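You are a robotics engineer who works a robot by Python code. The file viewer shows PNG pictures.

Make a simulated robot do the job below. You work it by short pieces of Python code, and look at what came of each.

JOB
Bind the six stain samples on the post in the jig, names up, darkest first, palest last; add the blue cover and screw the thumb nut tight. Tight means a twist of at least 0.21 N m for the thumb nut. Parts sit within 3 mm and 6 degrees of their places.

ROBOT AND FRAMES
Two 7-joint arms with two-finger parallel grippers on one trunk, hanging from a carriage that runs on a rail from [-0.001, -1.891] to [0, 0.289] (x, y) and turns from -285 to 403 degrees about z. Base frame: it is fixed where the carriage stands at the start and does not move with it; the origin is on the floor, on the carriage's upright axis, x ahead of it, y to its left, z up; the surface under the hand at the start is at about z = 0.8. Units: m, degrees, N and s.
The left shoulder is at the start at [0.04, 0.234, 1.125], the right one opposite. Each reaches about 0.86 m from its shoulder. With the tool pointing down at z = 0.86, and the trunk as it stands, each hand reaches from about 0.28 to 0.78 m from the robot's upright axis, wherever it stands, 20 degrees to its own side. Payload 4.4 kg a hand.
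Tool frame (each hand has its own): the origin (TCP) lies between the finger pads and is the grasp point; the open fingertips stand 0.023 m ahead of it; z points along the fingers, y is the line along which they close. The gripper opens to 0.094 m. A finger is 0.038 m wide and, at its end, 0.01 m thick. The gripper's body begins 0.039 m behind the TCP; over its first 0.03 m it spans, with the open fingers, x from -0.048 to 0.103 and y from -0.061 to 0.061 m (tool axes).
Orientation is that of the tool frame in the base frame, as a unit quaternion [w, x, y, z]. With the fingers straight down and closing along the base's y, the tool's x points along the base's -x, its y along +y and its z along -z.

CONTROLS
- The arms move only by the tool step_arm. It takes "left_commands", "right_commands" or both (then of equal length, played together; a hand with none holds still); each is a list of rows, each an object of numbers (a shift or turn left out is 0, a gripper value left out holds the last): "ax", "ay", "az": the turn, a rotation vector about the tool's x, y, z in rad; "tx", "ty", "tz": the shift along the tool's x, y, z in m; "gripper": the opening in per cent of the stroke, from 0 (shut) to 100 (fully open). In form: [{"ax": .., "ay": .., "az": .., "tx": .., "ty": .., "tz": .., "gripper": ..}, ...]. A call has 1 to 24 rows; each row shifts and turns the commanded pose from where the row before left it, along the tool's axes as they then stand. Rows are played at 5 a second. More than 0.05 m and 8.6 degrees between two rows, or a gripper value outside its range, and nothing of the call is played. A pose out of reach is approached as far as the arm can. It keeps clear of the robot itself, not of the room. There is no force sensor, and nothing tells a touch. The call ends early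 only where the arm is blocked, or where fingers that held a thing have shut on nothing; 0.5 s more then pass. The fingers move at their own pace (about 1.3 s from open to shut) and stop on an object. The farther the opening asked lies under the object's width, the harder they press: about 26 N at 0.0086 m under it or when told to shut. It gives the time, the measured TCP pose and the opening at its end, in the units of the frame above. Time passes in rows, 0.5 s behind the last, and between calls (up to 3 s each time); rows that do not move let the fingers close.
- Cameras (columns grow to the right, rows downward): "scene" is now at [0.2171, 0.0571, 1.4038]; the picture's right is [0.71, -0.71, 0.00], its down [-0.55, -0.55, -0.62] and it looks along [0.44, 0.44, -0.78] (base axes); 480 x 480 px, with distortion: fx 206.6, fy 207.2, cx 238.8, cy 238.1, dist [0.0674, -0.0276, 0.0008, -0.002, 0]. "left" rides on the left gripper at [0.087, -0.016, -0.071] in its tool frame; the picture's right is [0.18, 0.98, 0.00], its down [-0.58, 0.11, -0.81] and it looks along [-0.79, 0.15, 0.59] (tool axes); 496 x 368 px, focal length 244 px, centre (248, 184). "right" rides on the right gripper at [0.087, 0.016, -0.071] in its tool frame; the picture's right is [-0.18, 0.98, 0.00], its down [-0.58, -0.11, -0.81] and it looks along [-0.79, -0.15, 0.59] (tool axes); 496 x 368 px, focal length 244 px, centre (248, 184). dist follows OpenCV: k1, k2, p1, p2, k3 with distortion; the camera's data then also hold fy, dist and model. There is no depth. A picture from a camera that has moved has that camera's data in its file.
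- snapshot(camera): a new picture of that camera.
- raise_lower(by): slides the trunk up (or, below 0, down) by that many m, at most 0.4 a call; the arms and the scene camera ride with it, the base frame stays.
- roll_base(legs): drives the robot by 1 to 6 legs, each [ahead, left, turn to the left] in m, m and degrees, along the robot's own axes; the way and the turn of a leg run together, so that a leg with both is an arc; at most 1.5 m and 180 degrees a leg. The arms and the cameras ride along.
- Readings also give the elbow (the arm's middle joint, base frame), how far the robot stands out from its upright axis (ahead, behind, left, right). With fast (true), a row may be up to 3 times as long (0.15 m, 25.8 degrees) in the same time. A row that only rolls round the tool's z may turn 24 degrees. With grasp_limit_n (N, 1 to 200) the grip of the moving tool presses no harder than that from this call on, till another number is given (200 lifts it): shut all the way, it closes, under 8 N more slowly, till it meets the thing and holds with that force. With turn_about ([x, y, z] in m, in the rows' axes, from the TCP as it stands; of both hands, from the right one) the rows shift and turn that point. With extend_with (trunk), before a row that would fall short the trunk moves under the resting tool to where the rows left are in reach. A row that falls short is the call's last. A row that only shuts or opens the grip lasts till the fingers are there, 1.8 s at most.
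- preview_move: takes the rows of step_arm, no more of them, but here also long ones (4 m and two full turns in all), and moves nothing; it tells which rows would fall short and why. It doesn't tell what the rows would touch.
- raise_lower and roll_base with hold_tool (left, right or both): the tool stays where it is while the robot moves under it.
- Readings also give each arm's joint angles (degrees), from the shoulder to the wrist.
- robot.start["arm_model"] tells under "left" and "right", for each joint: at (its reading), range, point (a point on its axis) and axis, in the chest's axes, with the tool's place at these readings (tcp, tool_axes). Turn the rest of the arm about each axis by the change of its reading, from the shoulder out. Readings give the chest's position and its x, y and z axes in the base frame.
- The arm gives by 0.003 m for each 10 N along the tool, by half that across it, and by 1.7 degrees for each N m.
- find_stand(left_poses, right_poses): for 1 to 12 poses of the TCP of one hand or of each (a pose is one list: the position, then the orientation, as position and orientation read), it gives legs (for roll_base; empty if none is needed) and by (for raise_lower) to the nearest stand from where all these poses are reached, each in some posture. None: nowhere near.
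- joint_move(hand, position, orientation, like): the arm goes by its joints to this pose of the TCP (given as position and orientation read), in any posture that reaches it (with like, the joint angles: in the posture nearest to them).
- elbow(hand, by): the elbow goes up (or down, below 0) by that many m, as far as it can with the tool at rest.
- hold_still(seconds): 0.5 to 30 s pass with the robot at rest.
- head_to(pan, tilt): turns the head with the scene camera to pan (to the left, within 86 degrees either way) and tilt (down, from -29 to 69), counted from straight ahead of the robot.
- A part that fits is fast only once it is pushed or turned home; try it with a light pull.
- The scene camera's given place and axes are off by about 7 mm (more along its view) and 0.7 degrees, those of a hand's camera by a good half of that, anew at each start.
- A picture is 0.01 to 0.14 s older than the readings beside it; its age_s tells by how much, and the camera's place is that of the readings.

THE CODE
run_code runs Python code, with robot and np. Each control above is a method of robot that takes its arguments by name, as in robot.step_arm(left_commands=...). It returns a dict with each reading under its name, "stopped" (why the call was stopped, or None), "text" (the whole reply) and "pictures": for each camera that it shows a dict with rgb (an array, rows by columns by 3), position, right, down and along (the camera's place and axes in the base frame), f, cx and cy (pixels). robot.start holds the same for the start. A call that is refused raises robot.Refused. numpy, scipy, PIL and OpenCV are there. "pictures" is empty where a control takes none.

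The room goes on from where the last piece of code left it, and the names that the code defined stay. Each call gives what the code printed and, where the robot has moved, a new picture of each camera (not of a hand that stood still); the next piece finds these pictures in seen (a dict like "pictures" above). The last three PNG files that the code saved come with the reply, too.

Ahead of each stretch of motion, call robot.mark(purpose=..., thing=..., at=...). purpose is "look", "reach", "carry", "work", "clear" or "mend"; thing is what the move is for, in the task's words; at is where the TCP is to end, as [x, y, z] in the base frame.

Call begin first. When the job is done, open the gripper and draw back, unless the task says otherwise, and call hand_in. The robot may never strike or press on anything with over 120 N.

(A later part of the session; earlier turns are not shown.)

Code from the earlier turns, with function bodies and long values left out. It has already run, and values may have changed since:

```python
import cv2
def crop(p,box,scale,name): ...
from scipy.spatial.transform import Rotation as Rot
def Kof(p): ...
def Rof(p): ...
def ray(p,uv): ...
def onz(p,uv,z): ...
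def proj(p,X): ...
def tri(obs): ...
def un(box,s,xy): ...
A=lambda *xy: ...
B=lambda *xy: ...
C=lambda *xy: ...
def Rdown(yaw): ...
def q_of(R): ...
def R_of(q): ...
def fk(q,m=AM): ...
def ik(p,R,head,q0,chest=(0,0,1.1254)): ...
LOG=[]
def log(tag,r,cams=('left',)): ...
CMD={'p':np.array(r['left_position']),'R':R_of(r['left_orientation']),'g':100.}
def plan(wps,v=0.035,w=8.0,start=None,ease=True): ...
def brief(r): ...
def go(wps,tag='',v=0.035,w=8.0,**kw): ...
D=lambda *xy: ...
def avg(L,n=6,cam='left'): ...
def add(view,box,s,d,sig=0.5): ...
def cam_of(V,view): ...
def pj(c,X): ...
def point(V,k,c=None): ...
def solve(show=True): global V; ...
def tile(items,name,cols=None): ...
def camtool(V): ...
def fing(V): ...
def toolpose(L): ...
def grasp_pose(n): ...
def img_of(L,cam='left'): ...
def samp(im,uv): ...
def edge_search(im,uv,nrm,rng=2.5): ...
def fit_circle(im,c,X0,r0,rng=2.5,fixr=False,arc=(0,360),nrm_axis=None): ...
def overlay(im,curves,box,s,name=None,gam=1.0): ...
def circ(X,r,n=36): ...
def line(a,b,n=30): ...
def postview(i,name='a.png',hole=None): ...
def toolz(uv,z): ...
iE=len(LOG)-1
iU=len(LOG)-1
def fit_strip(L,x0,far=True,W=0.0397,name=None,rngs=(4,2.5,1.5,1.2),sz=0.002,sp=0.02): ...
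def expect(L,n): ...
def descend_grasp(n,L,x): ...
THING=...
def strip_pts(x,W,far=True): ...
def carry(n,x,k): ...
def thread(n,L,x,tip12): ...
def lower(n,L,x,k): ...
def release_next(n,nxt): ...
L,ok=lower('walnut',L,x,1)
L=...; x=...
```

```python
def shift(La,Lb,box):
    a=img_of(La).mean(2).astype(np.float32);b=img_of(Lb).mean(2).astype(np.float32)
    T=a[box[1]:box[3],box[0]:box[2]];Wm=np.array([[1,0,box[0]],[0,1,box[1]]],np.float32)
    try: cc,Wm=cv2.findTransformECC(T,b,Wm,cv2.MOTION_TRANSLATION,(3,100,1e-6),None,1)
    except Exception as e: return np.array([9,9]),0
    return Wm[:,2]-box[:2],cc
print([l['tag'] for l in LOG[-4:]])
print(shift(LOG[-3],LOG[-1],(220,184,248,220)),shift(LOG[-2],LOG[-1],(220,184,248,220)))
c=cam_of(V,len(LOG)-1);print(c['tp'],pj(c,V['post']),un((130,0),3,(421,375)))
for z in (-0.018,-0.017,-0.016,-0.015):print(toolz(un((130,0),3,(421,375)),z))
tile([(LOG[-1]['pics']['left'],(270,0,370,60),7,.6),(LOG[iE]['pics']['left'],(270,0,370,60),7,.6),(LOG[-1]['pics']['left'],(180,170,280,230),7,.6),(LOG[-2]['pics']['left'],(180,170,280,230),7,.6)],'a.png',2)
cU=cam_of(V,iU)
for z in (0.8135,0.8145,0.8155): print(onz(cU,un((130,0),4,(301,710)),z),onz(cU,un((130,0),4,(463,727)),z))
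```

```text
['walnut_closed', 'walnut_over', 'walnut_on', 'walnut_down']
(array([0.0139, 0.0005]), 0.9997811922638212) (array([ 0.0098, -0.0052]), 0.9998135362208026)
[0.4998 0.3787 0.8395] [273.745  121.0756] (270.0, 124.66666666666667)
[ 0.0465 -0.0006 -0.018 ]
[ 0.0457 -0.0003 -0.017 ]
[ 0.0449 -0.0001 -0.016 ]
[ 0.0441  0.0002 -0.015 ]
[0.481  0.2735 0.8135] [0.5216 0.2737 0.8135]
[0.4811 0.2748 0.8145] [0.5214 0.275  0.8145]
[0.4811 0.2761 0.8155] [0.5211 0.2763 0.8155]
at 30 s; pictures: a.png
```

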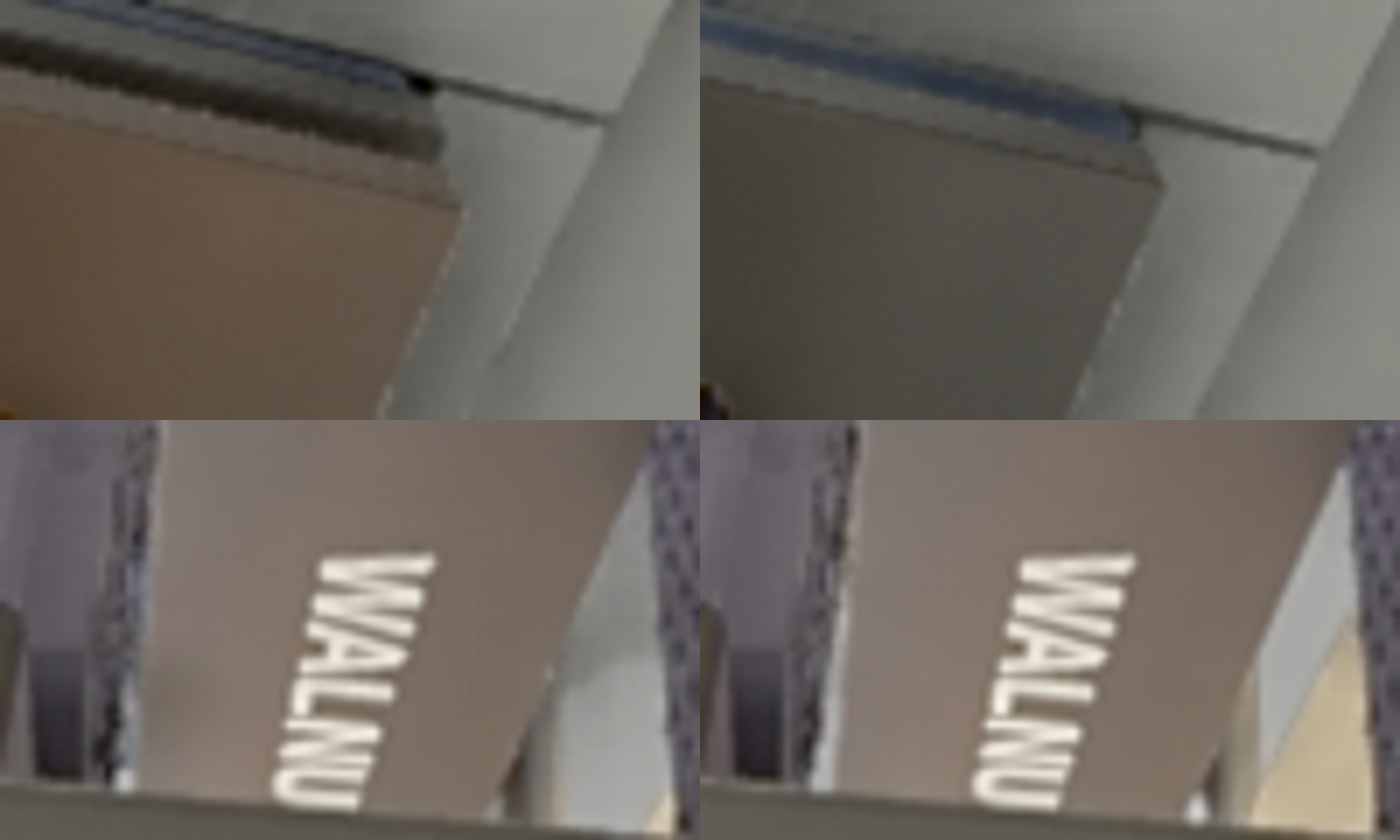

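```python
def lower(n,L,x,k):
    La=L;dz=np.clip(CMD['p'][2]-toolpose(L)[0][2],0,0.0006)
    z=0.8105+0.0045*k+0.0243+dz;p=CMD['p']
    L=go([([p[0],p[1],z+0.004],CMD['R'],None,0.008),([p[0],p[1],z],CMD['R'],None)],n+'_down');avg(L)
    sh,cc=shift(La,L,(220,184,248,220));crop(L['pics']['left'],(130,0,370,230),3,'a.png')
    ok=np.abs(sh).max()<0.7 and not L['r']['stopped'] and toolpose(L)[0][2]-z<0.003;print('level',ok,sh,cc);return L,ok
def release_next(n,nxt):
    p=CMD['p'].copy();e=toolpose(LOG[-1])[0][2]-p[2];pre=[]
    if e>0.001: p[2]+=e;pre=[(p,CMD['R'],None)]
    robot.mark(purpose='clear',thing=THING[n],at=[p[0],p[1],0.89])
    L=go(pre+[(p,CMD['R'],56),([p[0],p[1],0.89],CMD['R'],None,0.02)],n+'_up');avg(L)
    crop(L['pics']['left'],(130,0,370,230),4,'b.png')
    if nxt is None: return L,None
    g,Rg=grasp_pose(nxt);robot.mark(purpose='reach',thing=THING[nxt],at=g.tolist())
    u=g-p;u[2]=0;u/=np.linalg.norm(u)
    L=go([(g-0.017*u+[0,0,0.047],Rdown(-8),None),(g+[0.0005,0.0005,0.018],Rg,None,0.02)],nxt+'_hover',w=8.4);avg(L)
    print('expect',expect(L,nxt))
    return L,fit_strip(L,expect(L,nxt),name='c.png')
L,x=release_next('walnut','mahog')
```

```text
t 31.3 stop None pos [0.4999, 0.3788, 0.889] err mm [-1.2 -0.5 -1. ] rot err [-0.08 -0.24  0.08] grip 0.053 
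  q [7.3, 114.6, -43.3, 118.4, 98.5, -48.7, -50.6] elbow [0.2871, 0.5085, 1.2627] chest [0.0003, -0.0021, 1.1241]
t 34.3 stop None pos [0.6895, 0.2323, 0.8538] err mm [-0.5  0.  -1.5] rot err [ 0.23 -0.    0.32] grip 0.053 
  q [38.5, 53.7, -26.5, 83.1, 59.5, -102.8, 34.8] elbow [0.4088, 0.3894, 0.961] chest [0.0006, -0.0006, 1.1241]
expect [ 0.0448 -0.      0.0344  0.0044 -0.0012]
strip in tool: hole mm [45.72  1.1  33.25] yaw,pitch deg [0.17 0.14] res 0.19 0.97
at 34 s; pictures: scene, left, b.png, c.png
```

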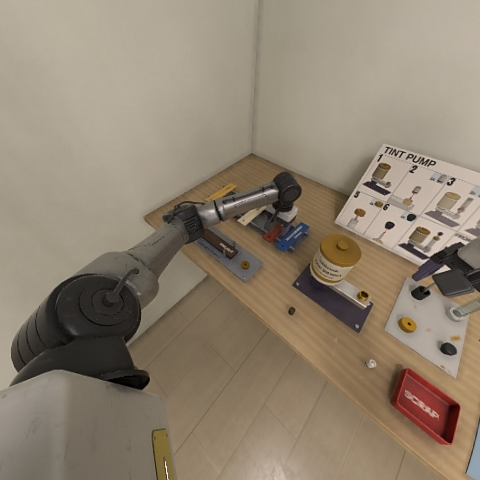

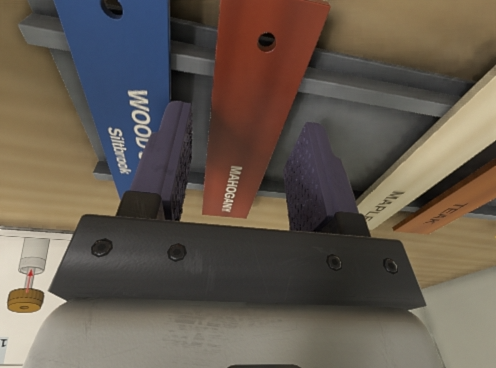

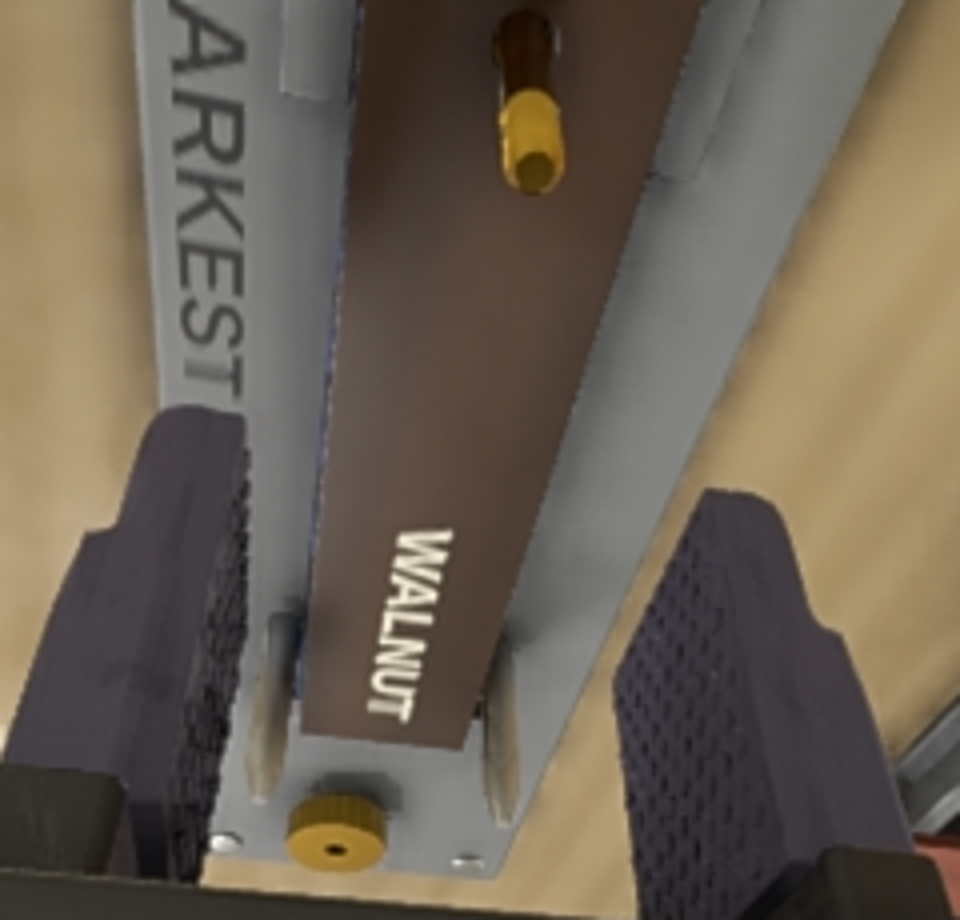

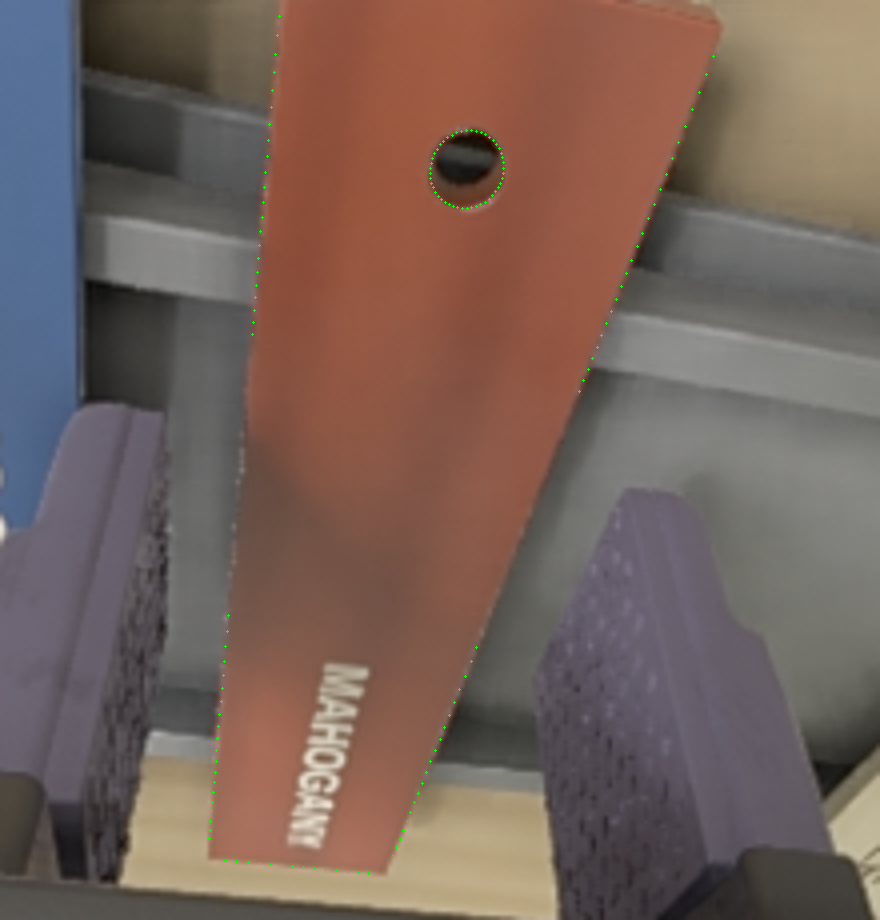

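```python
L,x=descend_grasp('mahog',L,x)
if 0.037<L['r']['left_grip_width']<0.041 and L['r']['left_elbow'][2]>0.935: L,x=carry('mahog',x,2)
```

```text
t 36.2 stop None pos [0.6898, 0.2333, 0.8373] err mm [ 0.2 -0.2 -1.1] rot err [ 0.23 -0.    0.25] grip 0.0391 
  q [37.1, 53.4, -26.7, 82.2, 59.0, -100.8, 34.0] elbow [0.4073, 0.3918, 0.9547] chest [0.0005, -0.0004, 1.1241]
strip in tool: hole mm [45.14 -0.08 16.75] yaw,pitch deg [ 0.27 -0.65] res 0.24 0.94
t 40.2 stop None pos [0.5002, 0.3791, 0.8792] err mm [-1.  -0.1 -0.3] rot err [ 0.24 -0.08  0.08] grip 0.0391 
  q [9.5, 112.0, -44.9, 117.8, 95.7, -50.2, -49.8] elbow [0.2848, 0.5174, 1.2463] chest [0.0004, -0.0004, 1.1241]
strip in tool: hole mm [44.63  0.06 17.6 ] yaw,pitch deg [ 0.29 -0.77] res 0.13 0.92
post in tool (by readings) [0.0452 0.0006 0.0247] [0.4996 0.3793 0.8794]
at 40 s; pictures: scene, left, a.png
```

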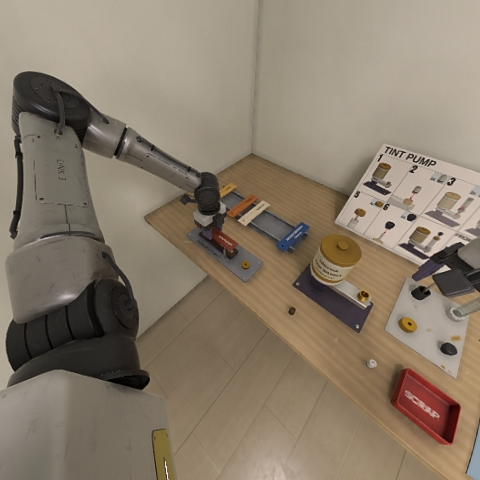

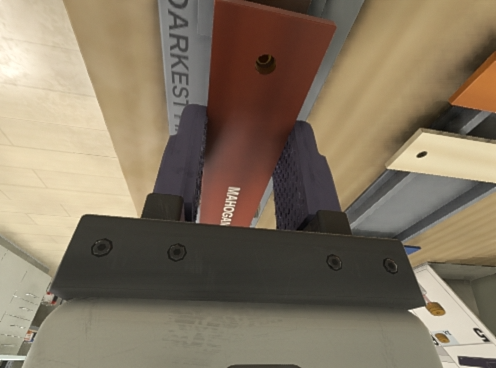

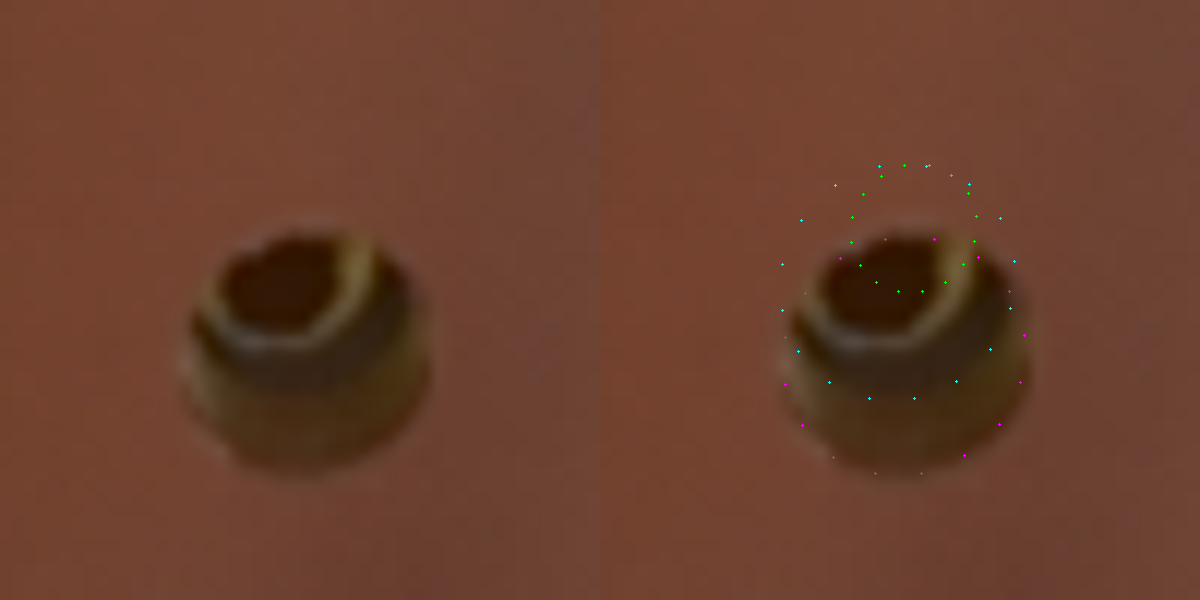

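```python
def place(n,L,x,tip12,k,nxt):
    La=L;L=thread(n,L,x,tip12)
    sh,cc=shift(La,L,(220,184,248,220));e=toolpose(L)[0][2]-CMD['p'][2];print('shift',sh,'z err',e)
    col=img_of(L)[60:68,261:270].mean((0,1));print('colour in hole',col)
    if np.abs(sh).max()>0.5 or e>0.0015 or L['r']['stopped']: print('STOP');return L,x
    L,ok=lower(n,L,x,k)
    if not ok: return L,x
    return release_next(n,nxt)
L,x=place('mahog',L,x,(281,271),2,'teak')
```

```text
tip in tool [43.7432 -0.1284 24.7174] off [-0.8891 -0.1922]
t 41.4 stop None pos [0.4997, 0.3776, 0.8682] err mm [-1.5 -0.9 -1.3] rot err [ 0.24 -0.08 -0.06] grip 0.0391 
  q [8.7, 110.7, -44.9, 117.5, 94.1, -49.8, -48.8] elbow [0.2901, 0.5177, 1.2381] chest [0.0005, -0.0004, 1.1241]
strip in tool: hole mm [44.78  0.06 17.74] yaw,pitch deg [ 0.32 -0.99] res 0.18 0.86
post in tool (by readings) [0.0469 0.0001 0.0139] [0.5001 0.3777 0.8687]
shift [0.0084 0.0029] z err -0.0008108311745521624
colour in hole [112.8172  83.1667  20.6181]
t 42.4 stop None pos [0.5009, 0.379, 0.8448] err mm [-0.3  0.5  0.4] rot err [ 0.16  0.   -0.06] grip 0.0391 
  q [7.2, 107.7, -45.2, 116.2, 90.9, -49.0, -47.4] elbow [0.2974, 0.5205, 1.2206] chest [0.0006, -0.0003, 1.1242]
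level True [ 0.0023 -0.005 ] 0.9997383391965502
t 44.3 stop None pos [0.5013, 0.3781, 0.891] err mm [ 0.1 -0.4  1. ] rot err [ 0.16  0.   -0.14] grip 0.0529 
  q [10.5, 113.1, -44.7, 118.4, 97.1, -51.0, -50.5] elbow [0.2815, 0.5167, 1.2549] chest [0.0005, -0.0004, 1.124]
t 47.2 stop None pos [0.6895, 0.4222, 0.8541] err mm [-0.7  0.2 -1.2] rot err [0.11 0.   0.05] grip 0.0529 
  q [27.7, 68.8, -19.0, 70.6, 68.8, -93.1, 13.6] elbow [0.3678, 0.4696, 1.011] chest [0.0006, -0.0005, 1.1241]
expect [ 0.0443 -0.0012  0.0349  0.0006 -0.0004]
strip in tool: hole mm [45.29 -0.52 33.66] yaw,pitch deg [0.13 0.17] res 0.2 0.98
at 47 s; pictures: scene, left, a.png, b.png, c.png
```

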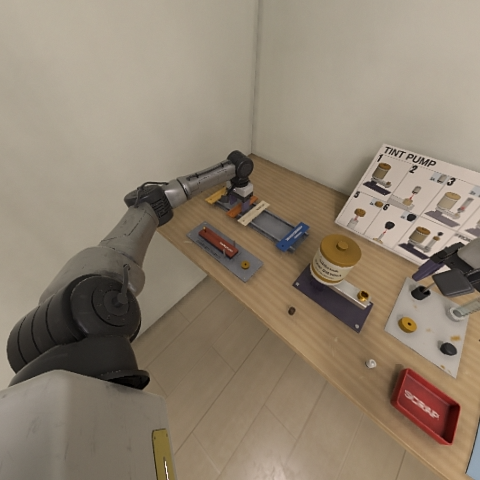

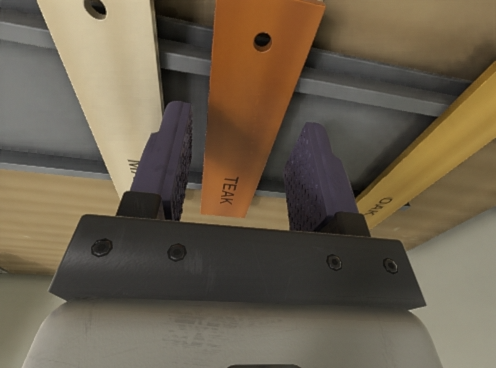

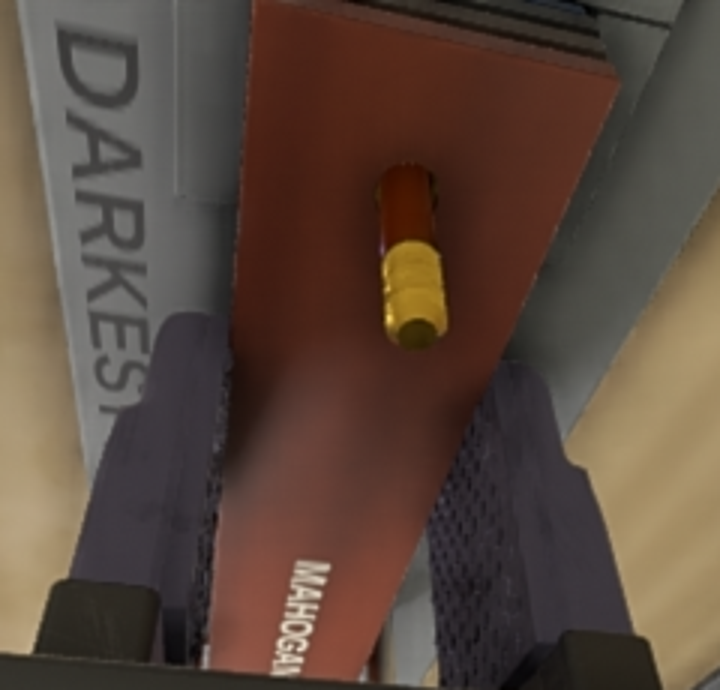

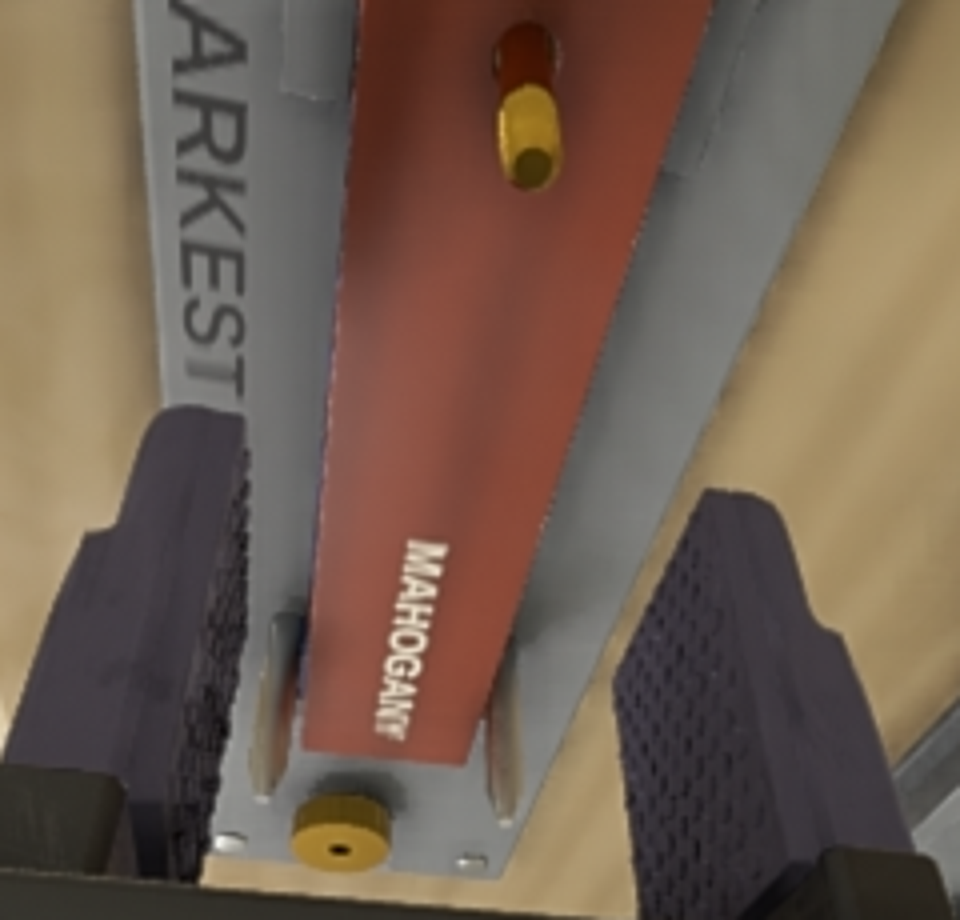

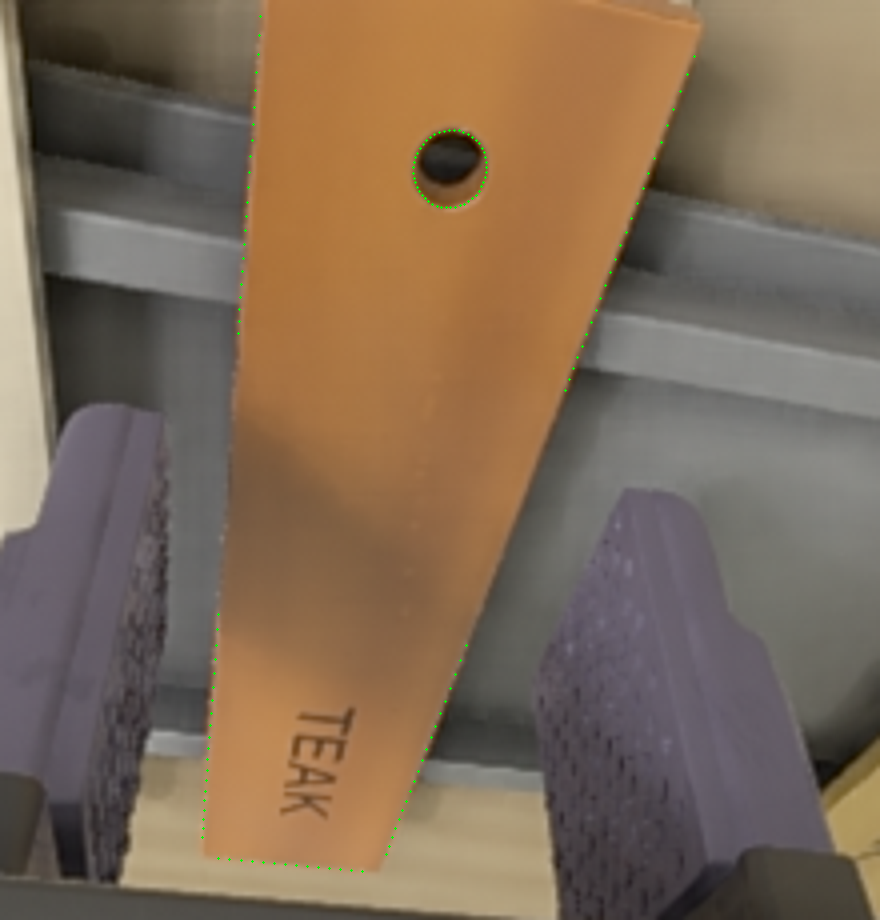

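```python
V['post'][2]=0.8555
L,x=descend_grasp('teak',L,x)
if 0.037<L['r']['left_grip_width']<0.041: L,x=carry('teak',x,3)
```

```text
t 48.9 stop None pos [0.6905, 0.4221, 0.8359] err mm [ 0.2  0.5 -2. ] rot err [0.11 0.   0.06] grip 0.0389 
  q [26.8, 67.7, -19.4, 69.3, 68.2, -91.3, 13.0] elbow [0.3639, 0.4688, 0.9999] chest [0.0005, -0.0004, 1.1241]
strip in tool: hole mm [45.15 -0.   15.77] yaw,pitch deg [ 0.37 -0.73] res 0.19 0.96
t 52.9 stop None pos [0.4995, 0.3788, 0.8781] err mm [-1.7 -0.4 -1. ] rot err [-0.16 -0.    0.4 ] grip 0.0389 
  q [8.8, 112.1, -44.7, 117.8, 95.9, -49.5, -49.6] elbow [0.2879, 0.5147, 1.2471] chest [0.0004, -0.0005, 1.1241]
strip in tool: hole mm [44.67  0.17 16.67] yaw,pitch deg [ 0.46 -0.9 ] res 0.11 0.93
post in tool (by readings) [0.0452 0.001  0.022 ] [0.4995 0.3795 0.8776]
at 53 s; pictures: scene, left, a.png
```

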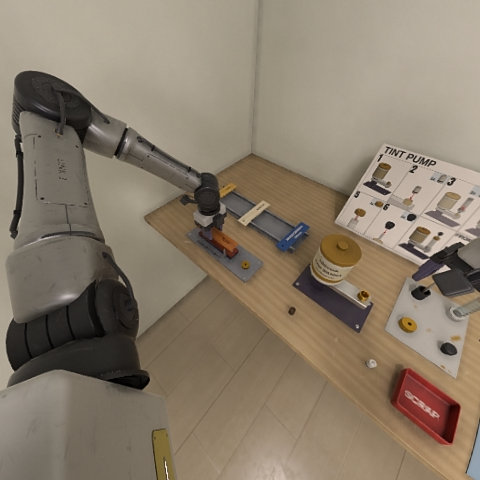

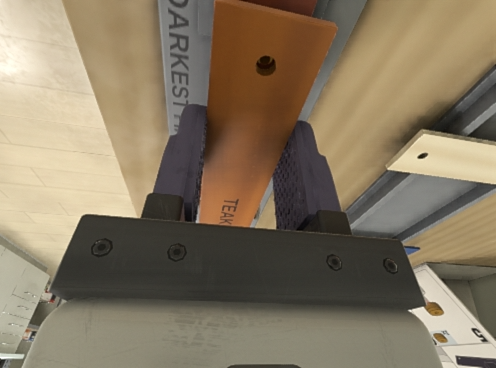

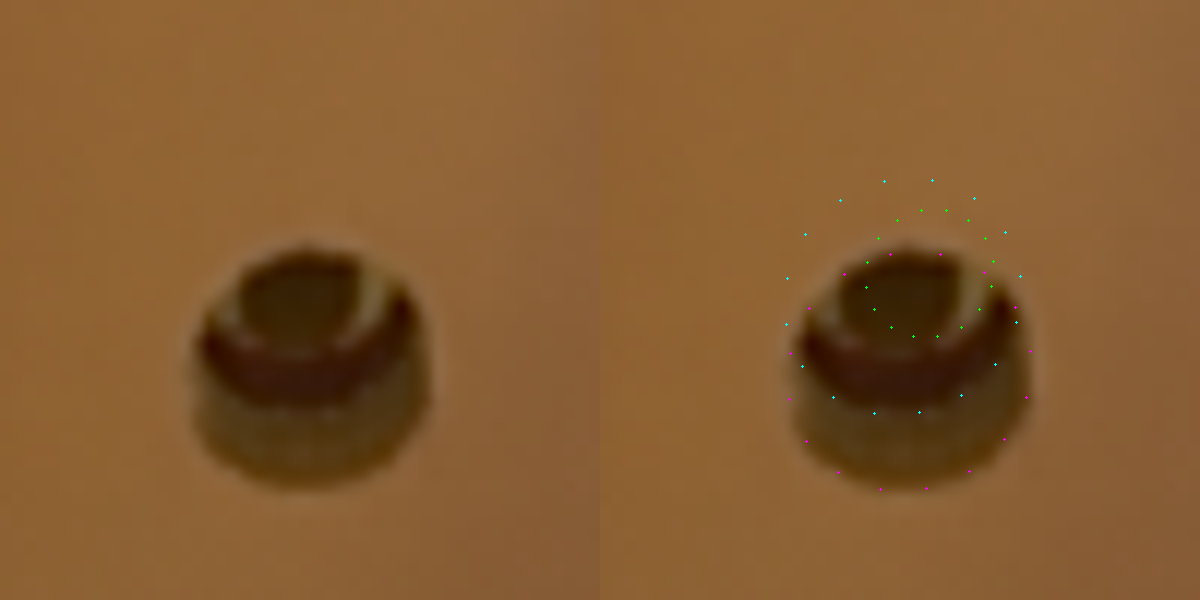

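```python
def thread(n,L,x,tip12,depth=0.010):
    p,R=toolpose(L);zt=(R.T@(V['post']-p))[2]
    pt=toolz(un((240,35),12,tip12),zt);print('tip in tool',pt*1000,'off',(pt[:2]-x[:2])*1000)
    ey=Rot.from_matrix(R@CMD['R'].T).as_rotvec()[2]
    Rn=CMD['R']@Rot.from_rotvec([0,0,-(x[3]-np.radians(0.25))+0.6*ey]).as_matrix()
    pn=CMD['p']+CMD['R']@np.r_[x[:2]+0.8*(pt[:2]-x[:2]),0]-Rn@np.r_[x[:2],0]
    L=go([(pn+[0,0,-0.001],Rn,None),(pn+[0,0,-depth],Rn,None,0.003)],n+'_on');avg(L)
    postview(len(LOG)-1,hole=x[:3]);return L
L,x=place('teak',L,x,(302,285),3,'oak')
```

```text
tip in tool [44.7278  0.1969 22.0069] off [0.0589 0.0255]
t 54.0 stop None pos [0.501, 0.379, 0.8683] err mm [-0.2 -0.2 -0.8] rot err [-0.16  0.    0.44] grip 0.0389 
  q [8.2, 110.9, -44.9, 117.3, 94.6, -49.1, -49.0] elbow [0.2904, 0.5209, 1.2377] chest [0.0005, -0.0004, 1.124]
post in tool (by readings) [0.0451 0.0002 0.0132] [0.5002 0.3796 0.8688]
shift [0.0152 0.0056] z err -0.0002871500193097898
colour in hole [148.6204 111.9954  31.9884]
t 55.0 stop None pos [0.5005, 0.3792, 0.8504] err mm [-0.7 -0.   1.8] rot err [-0.    0.    0.44] grip 0.0389 
  q [6.9, 108.7, -45.0, 116.4, 91.9, -48.5, -47.7] elbow [0.295, 0.5165, 1.2249] chest [0.0005, -0.0003, 1.1242]
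level True [ 0.0261 -0.01  ] 0.9970757558480045
t 56.7 stop None pos [0.5011, 0.3803, 0.8888] err mm [-0.1  1.1 -1.2] rot err [-0.08 -0.08  0.36] grip 0.053 
  q [8.6, 113.9, -44.1, 118.2, 97.9, -49.5, -50.7] elbow [0.2838, 0.512, 1.2588] chest [0.0006, -0.0005, 1.1237]
t 59.5 stop None pos [0.6908, 0.5492, 0.8552] err mm [-0.5  0.6 -0.1] rot err [ 0.   -0.11 -0.1 ] grip 0.053 
  q [33.3, 70.0, -18.2, 47.2, 66.6, -90.4, -8.7] elbow [0.3738, 0.47, 1.0261] chest [0.0007, -0.0005, 1.1238]
expect [ 0.0449 -0.001   0.0354 -0.0014  0.0012]
strip in tool: hole mm [46.41 -1.46 33.62] yaw,pitch deg [0.47 0.16] res 0.1 0.96
at 59 s; pictures: scene, left, a.png, b.png, c.png
```

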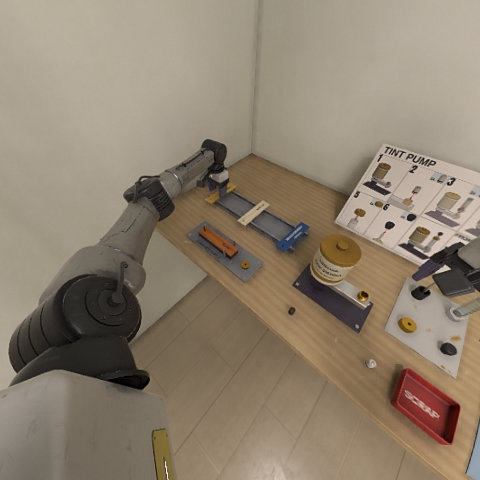

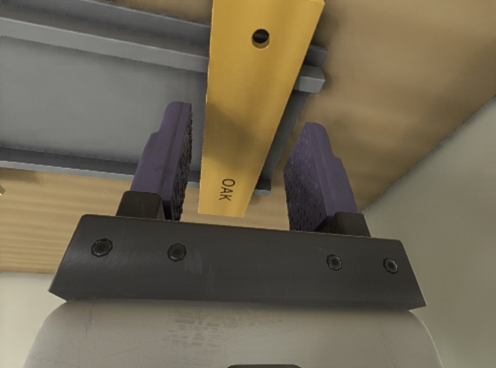

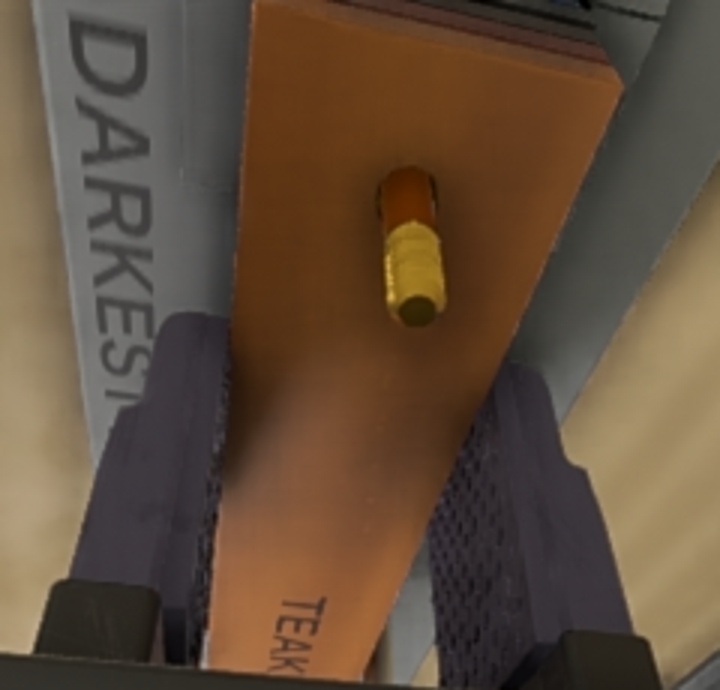

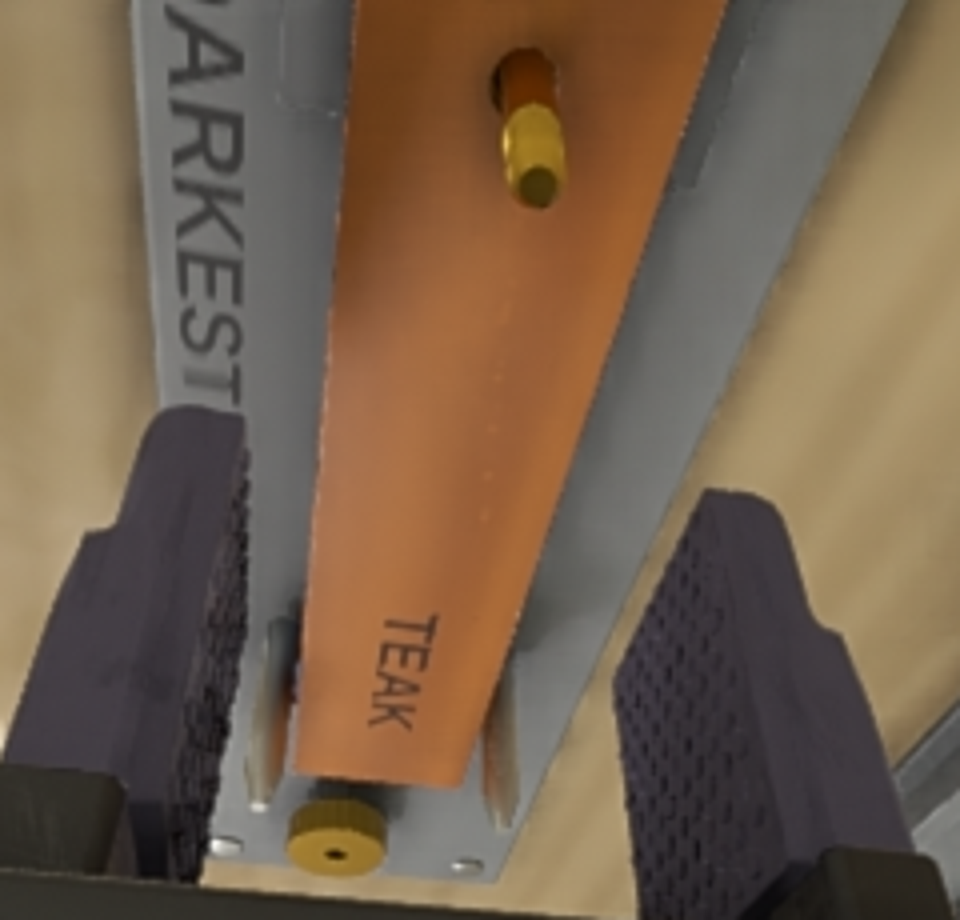

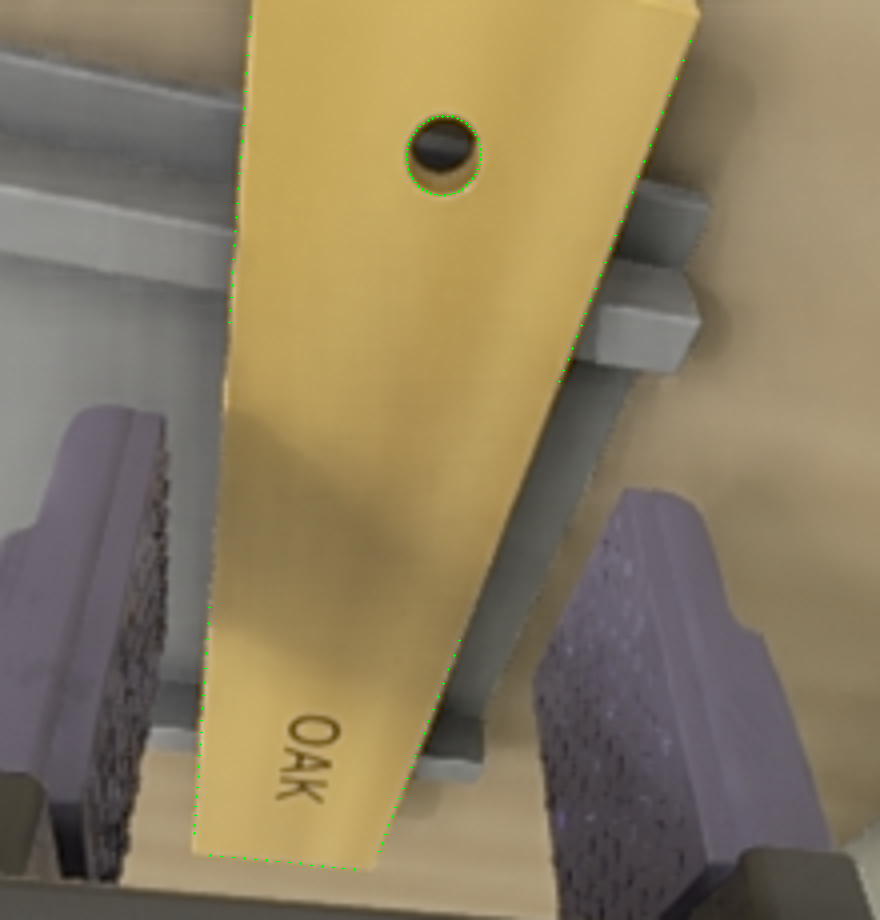

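```python
def lower(n,L,x,k):
    La=L;z=0.8349+0.005*k;p=CMD['p']
    wps=[([p[0],p[1],z+0.003],CMD['R'],None,0.007)] if p[2]>z+0.005 else []
    L=go(wps+[([p[0],p[1],z],CMD['R'],None)],n+'_down');avg(L)
    sh,cc=shift(La,L,(220,184,248,220));crop(L['pics']['left'],(130,0,370,230),3,'a.png')
    ok=np.abs(sh).max()<0.7 and not L['r']['stopped'] and toolpose(L)[0][2]-z<0.003;print('level',ok,sh,cc);return L,ok
def carry(n,x,k):
    p0=CMD['p'].copy();tgt=np.array([V['post'][0]+0.0009-x[1],V['post'][1]-x[0]-0.0005,V['post'][2]+x[2]+0.005+0.0033])
    robot.mark(purpose='carry',thing=THING[n],at=[tgt[0],tgt[1],0.835+0.005*k])
    u=tgt-p0;u[2]=0;u/=np.linalg.norm(u)
    wps=[(p0+[0,0,0.02],CMD['R'],None,0.012),(np.r_[(p0+0.02*u)[:2],0.885],Rdown(-8),None,0.02),(np.r_[(tgt-0.02*u)[:2],0.897],Rdown(-86),None),(tgt+[0,0,0.008],Rdown(-90),None,0.012),(tgt,Rdown(-90),None,0.004)]
    L=go(wps,n+'_over',w=8.4);avg(L)
    x=fit_strip(L,x,far=False,rngs=(2.5,1.5,1.2));postview(len(LOG)-1,hole=x[:3]);return L,x
L,x=descend_grasp('oak',L,x)
if 0.037<L['r']['left_grip_width']<0.041: L,x=carry('oak',x,4)
```

```text
t 61.3 stop None pos [0.6905, 0.5487, 0.8367] err mm [ 0.2  1.6 -1. ] rot err [-0.11 -0.    0.36] grip 0.039 
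  q [32.6, 68.8, -18.3, 45.7, 66.4, -88.6, -9.3] elbow [0.3734, 0.4643, 1.0174] chest [0.0005, -0.0004, 1.1237]
strip in tool: hole mm [45.74 -0.29 15.91] yaw,pitch deg [-0.06 -0.71] res 0.1 0.99
t 65.4 stop None pos [0.4994, 0.3791, 0.8782] err mm [-1.9  0.7 -1.5] rot err [ 0.24 -0.24  0.24] grip 0.0388 
  q [7.3, 112.3, -44.1, 117.8, 95.6, -48.7, -49.2] elbow [0.2928, 0.515, 1.2481] chest [-0.0006, -0.0007, 1.1284]
strip in tool: hole mm [45.6  -0.15 16.03] yaw,pitch deg [ 0.04 -0.34] res 0.19 1.0
post in tool (by readings) [0.045  0.0009 0.0224] [0.4993 0.3796 0.8777]
at 65 s; pictures: scene, left, a.png
```

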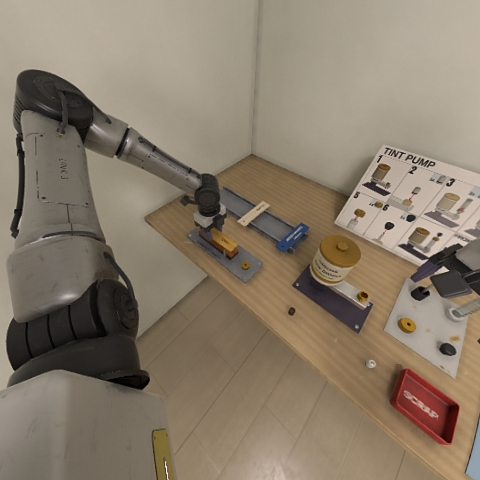

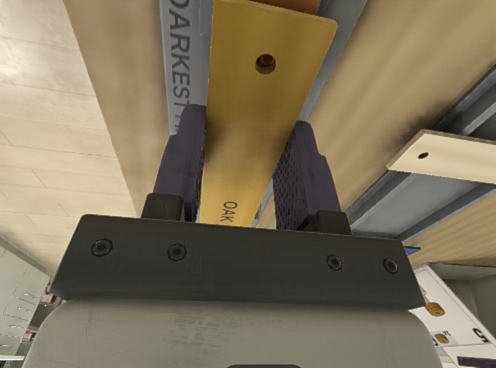

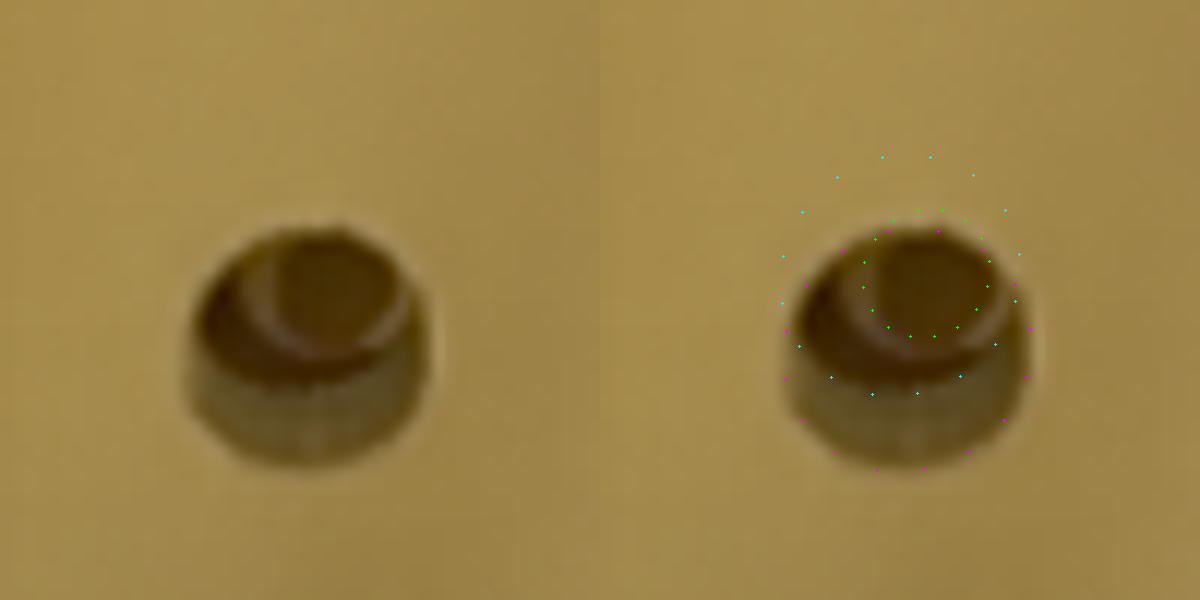

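```python
def thread(n,L,x,tip12,depth=0.010):
    p,R=toolpose(L);zt=(R.T@(V['post']-p))[2]
    pt=toolz(un((240,35),12,tip12),zt);print('tip in tool',pt*1000,'off',(pt[:2]-x[:2])*1000)
    ey=Rot.from_matrix(R@CMD['R'].T).as_rotvec()[2]
    Rn=CMD['R']@Rot.from_rotvec([0,0,-(x[3]-np.radians(0.25))+0.6*ey]).as_matrix()
    pn=CMD['p']+CMD['R']@np.r_[x[:2]+0.8*(pt[:2]-x[:2]),0]-Rn@np.r_[x[:2],0]
    d0=0.0 if np.linalg.norm(pt[:2]-x[:2])>0.001 else 0.001
    L=go([(pn+[0,0,-d0],Rn,None),(pn+[0,0,-depth],Rn,None,0.003)],n+'_on');avg(L)
    postview(len(LOG)-1,hole=x[:3]);return L
L,x=place('oak',L,x,(336,283),4,'maple')
```

```text
tip in tool [44.7806  1.311  22.444 ] off [-0.8213  1.4639]
t 66.6 stop None pos [0.501, 0.3775, 0.8686] err mm [-1.3 -0.3 -1.1] rot err [ 0.32 -0.16  0.18] grip 0.0388 
  q [6.5, 110.9, -43.8, 117.4, 94.1, -48.7, -48.9] elbow [0.295, 0.5175, 1.2439] chest [-0.0005, -0.0007, 1.1284]
post in tool (by readings) [ 0.0464 -0.0002  0.0134] [0.5002 0.3782 0.8687]
shift [-0.0014 -0.0181] z err -0.0010027829754944984
colour in hole [99.     72.4467 16.4468]
t 67.5 stop None pos [0.5, 0.3776, 0.8548] err mm [-2.3 -0.2 -0.1] rot err [ 0.16 -0.    0.18] grip 0.0388 
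  q [5.6, 109.1, -43.8, 116.6, 92.2, -48.3, -47.9] elbow [0.299, 0.5204, 1.2302] chest [-0.0004, -0.0005, 1.1285]
level True [-0.0282 -0.0308] 0.9978726274613672
t 69.0 stop None pos [0.5006, 0.379, 0.8891] err mm [-1.7  1.2 -0.9] rot err [ 0.32 -0.16  0.18] grip 0.0527 
  q [8.3, 113.3, -43.8, 118.1, 97.1, -49.7, -50.6] elbow [0.2874, 0.5138, 1.2577] chest [-0.0005, -0.0007, 1.1284]
t 72.1 stop None pos [0.6893, 0.3594, 0.8537] err mm [-0.9  0.6 -1.6] rot err [ 0.23 -0.11  0.27] grip 0.0527 
  q [29.2, 63.7, -18.1, 77.1, 64.5, -97.3, 21.4] elbow [0.3735, 0.448, 0.9867] chest [-0.0001, 0.001, 1.1254]
expect [ 0.044  -0.0014  0.0343  0.005   0.0016]
strip in tool: hole mm [45.09 -0.83 32.59] yaw,pitch deg [0.37 0.19] res 0.2 0.98
at 72 s; pictures: scene, left, a.png, b.png, c.png
```

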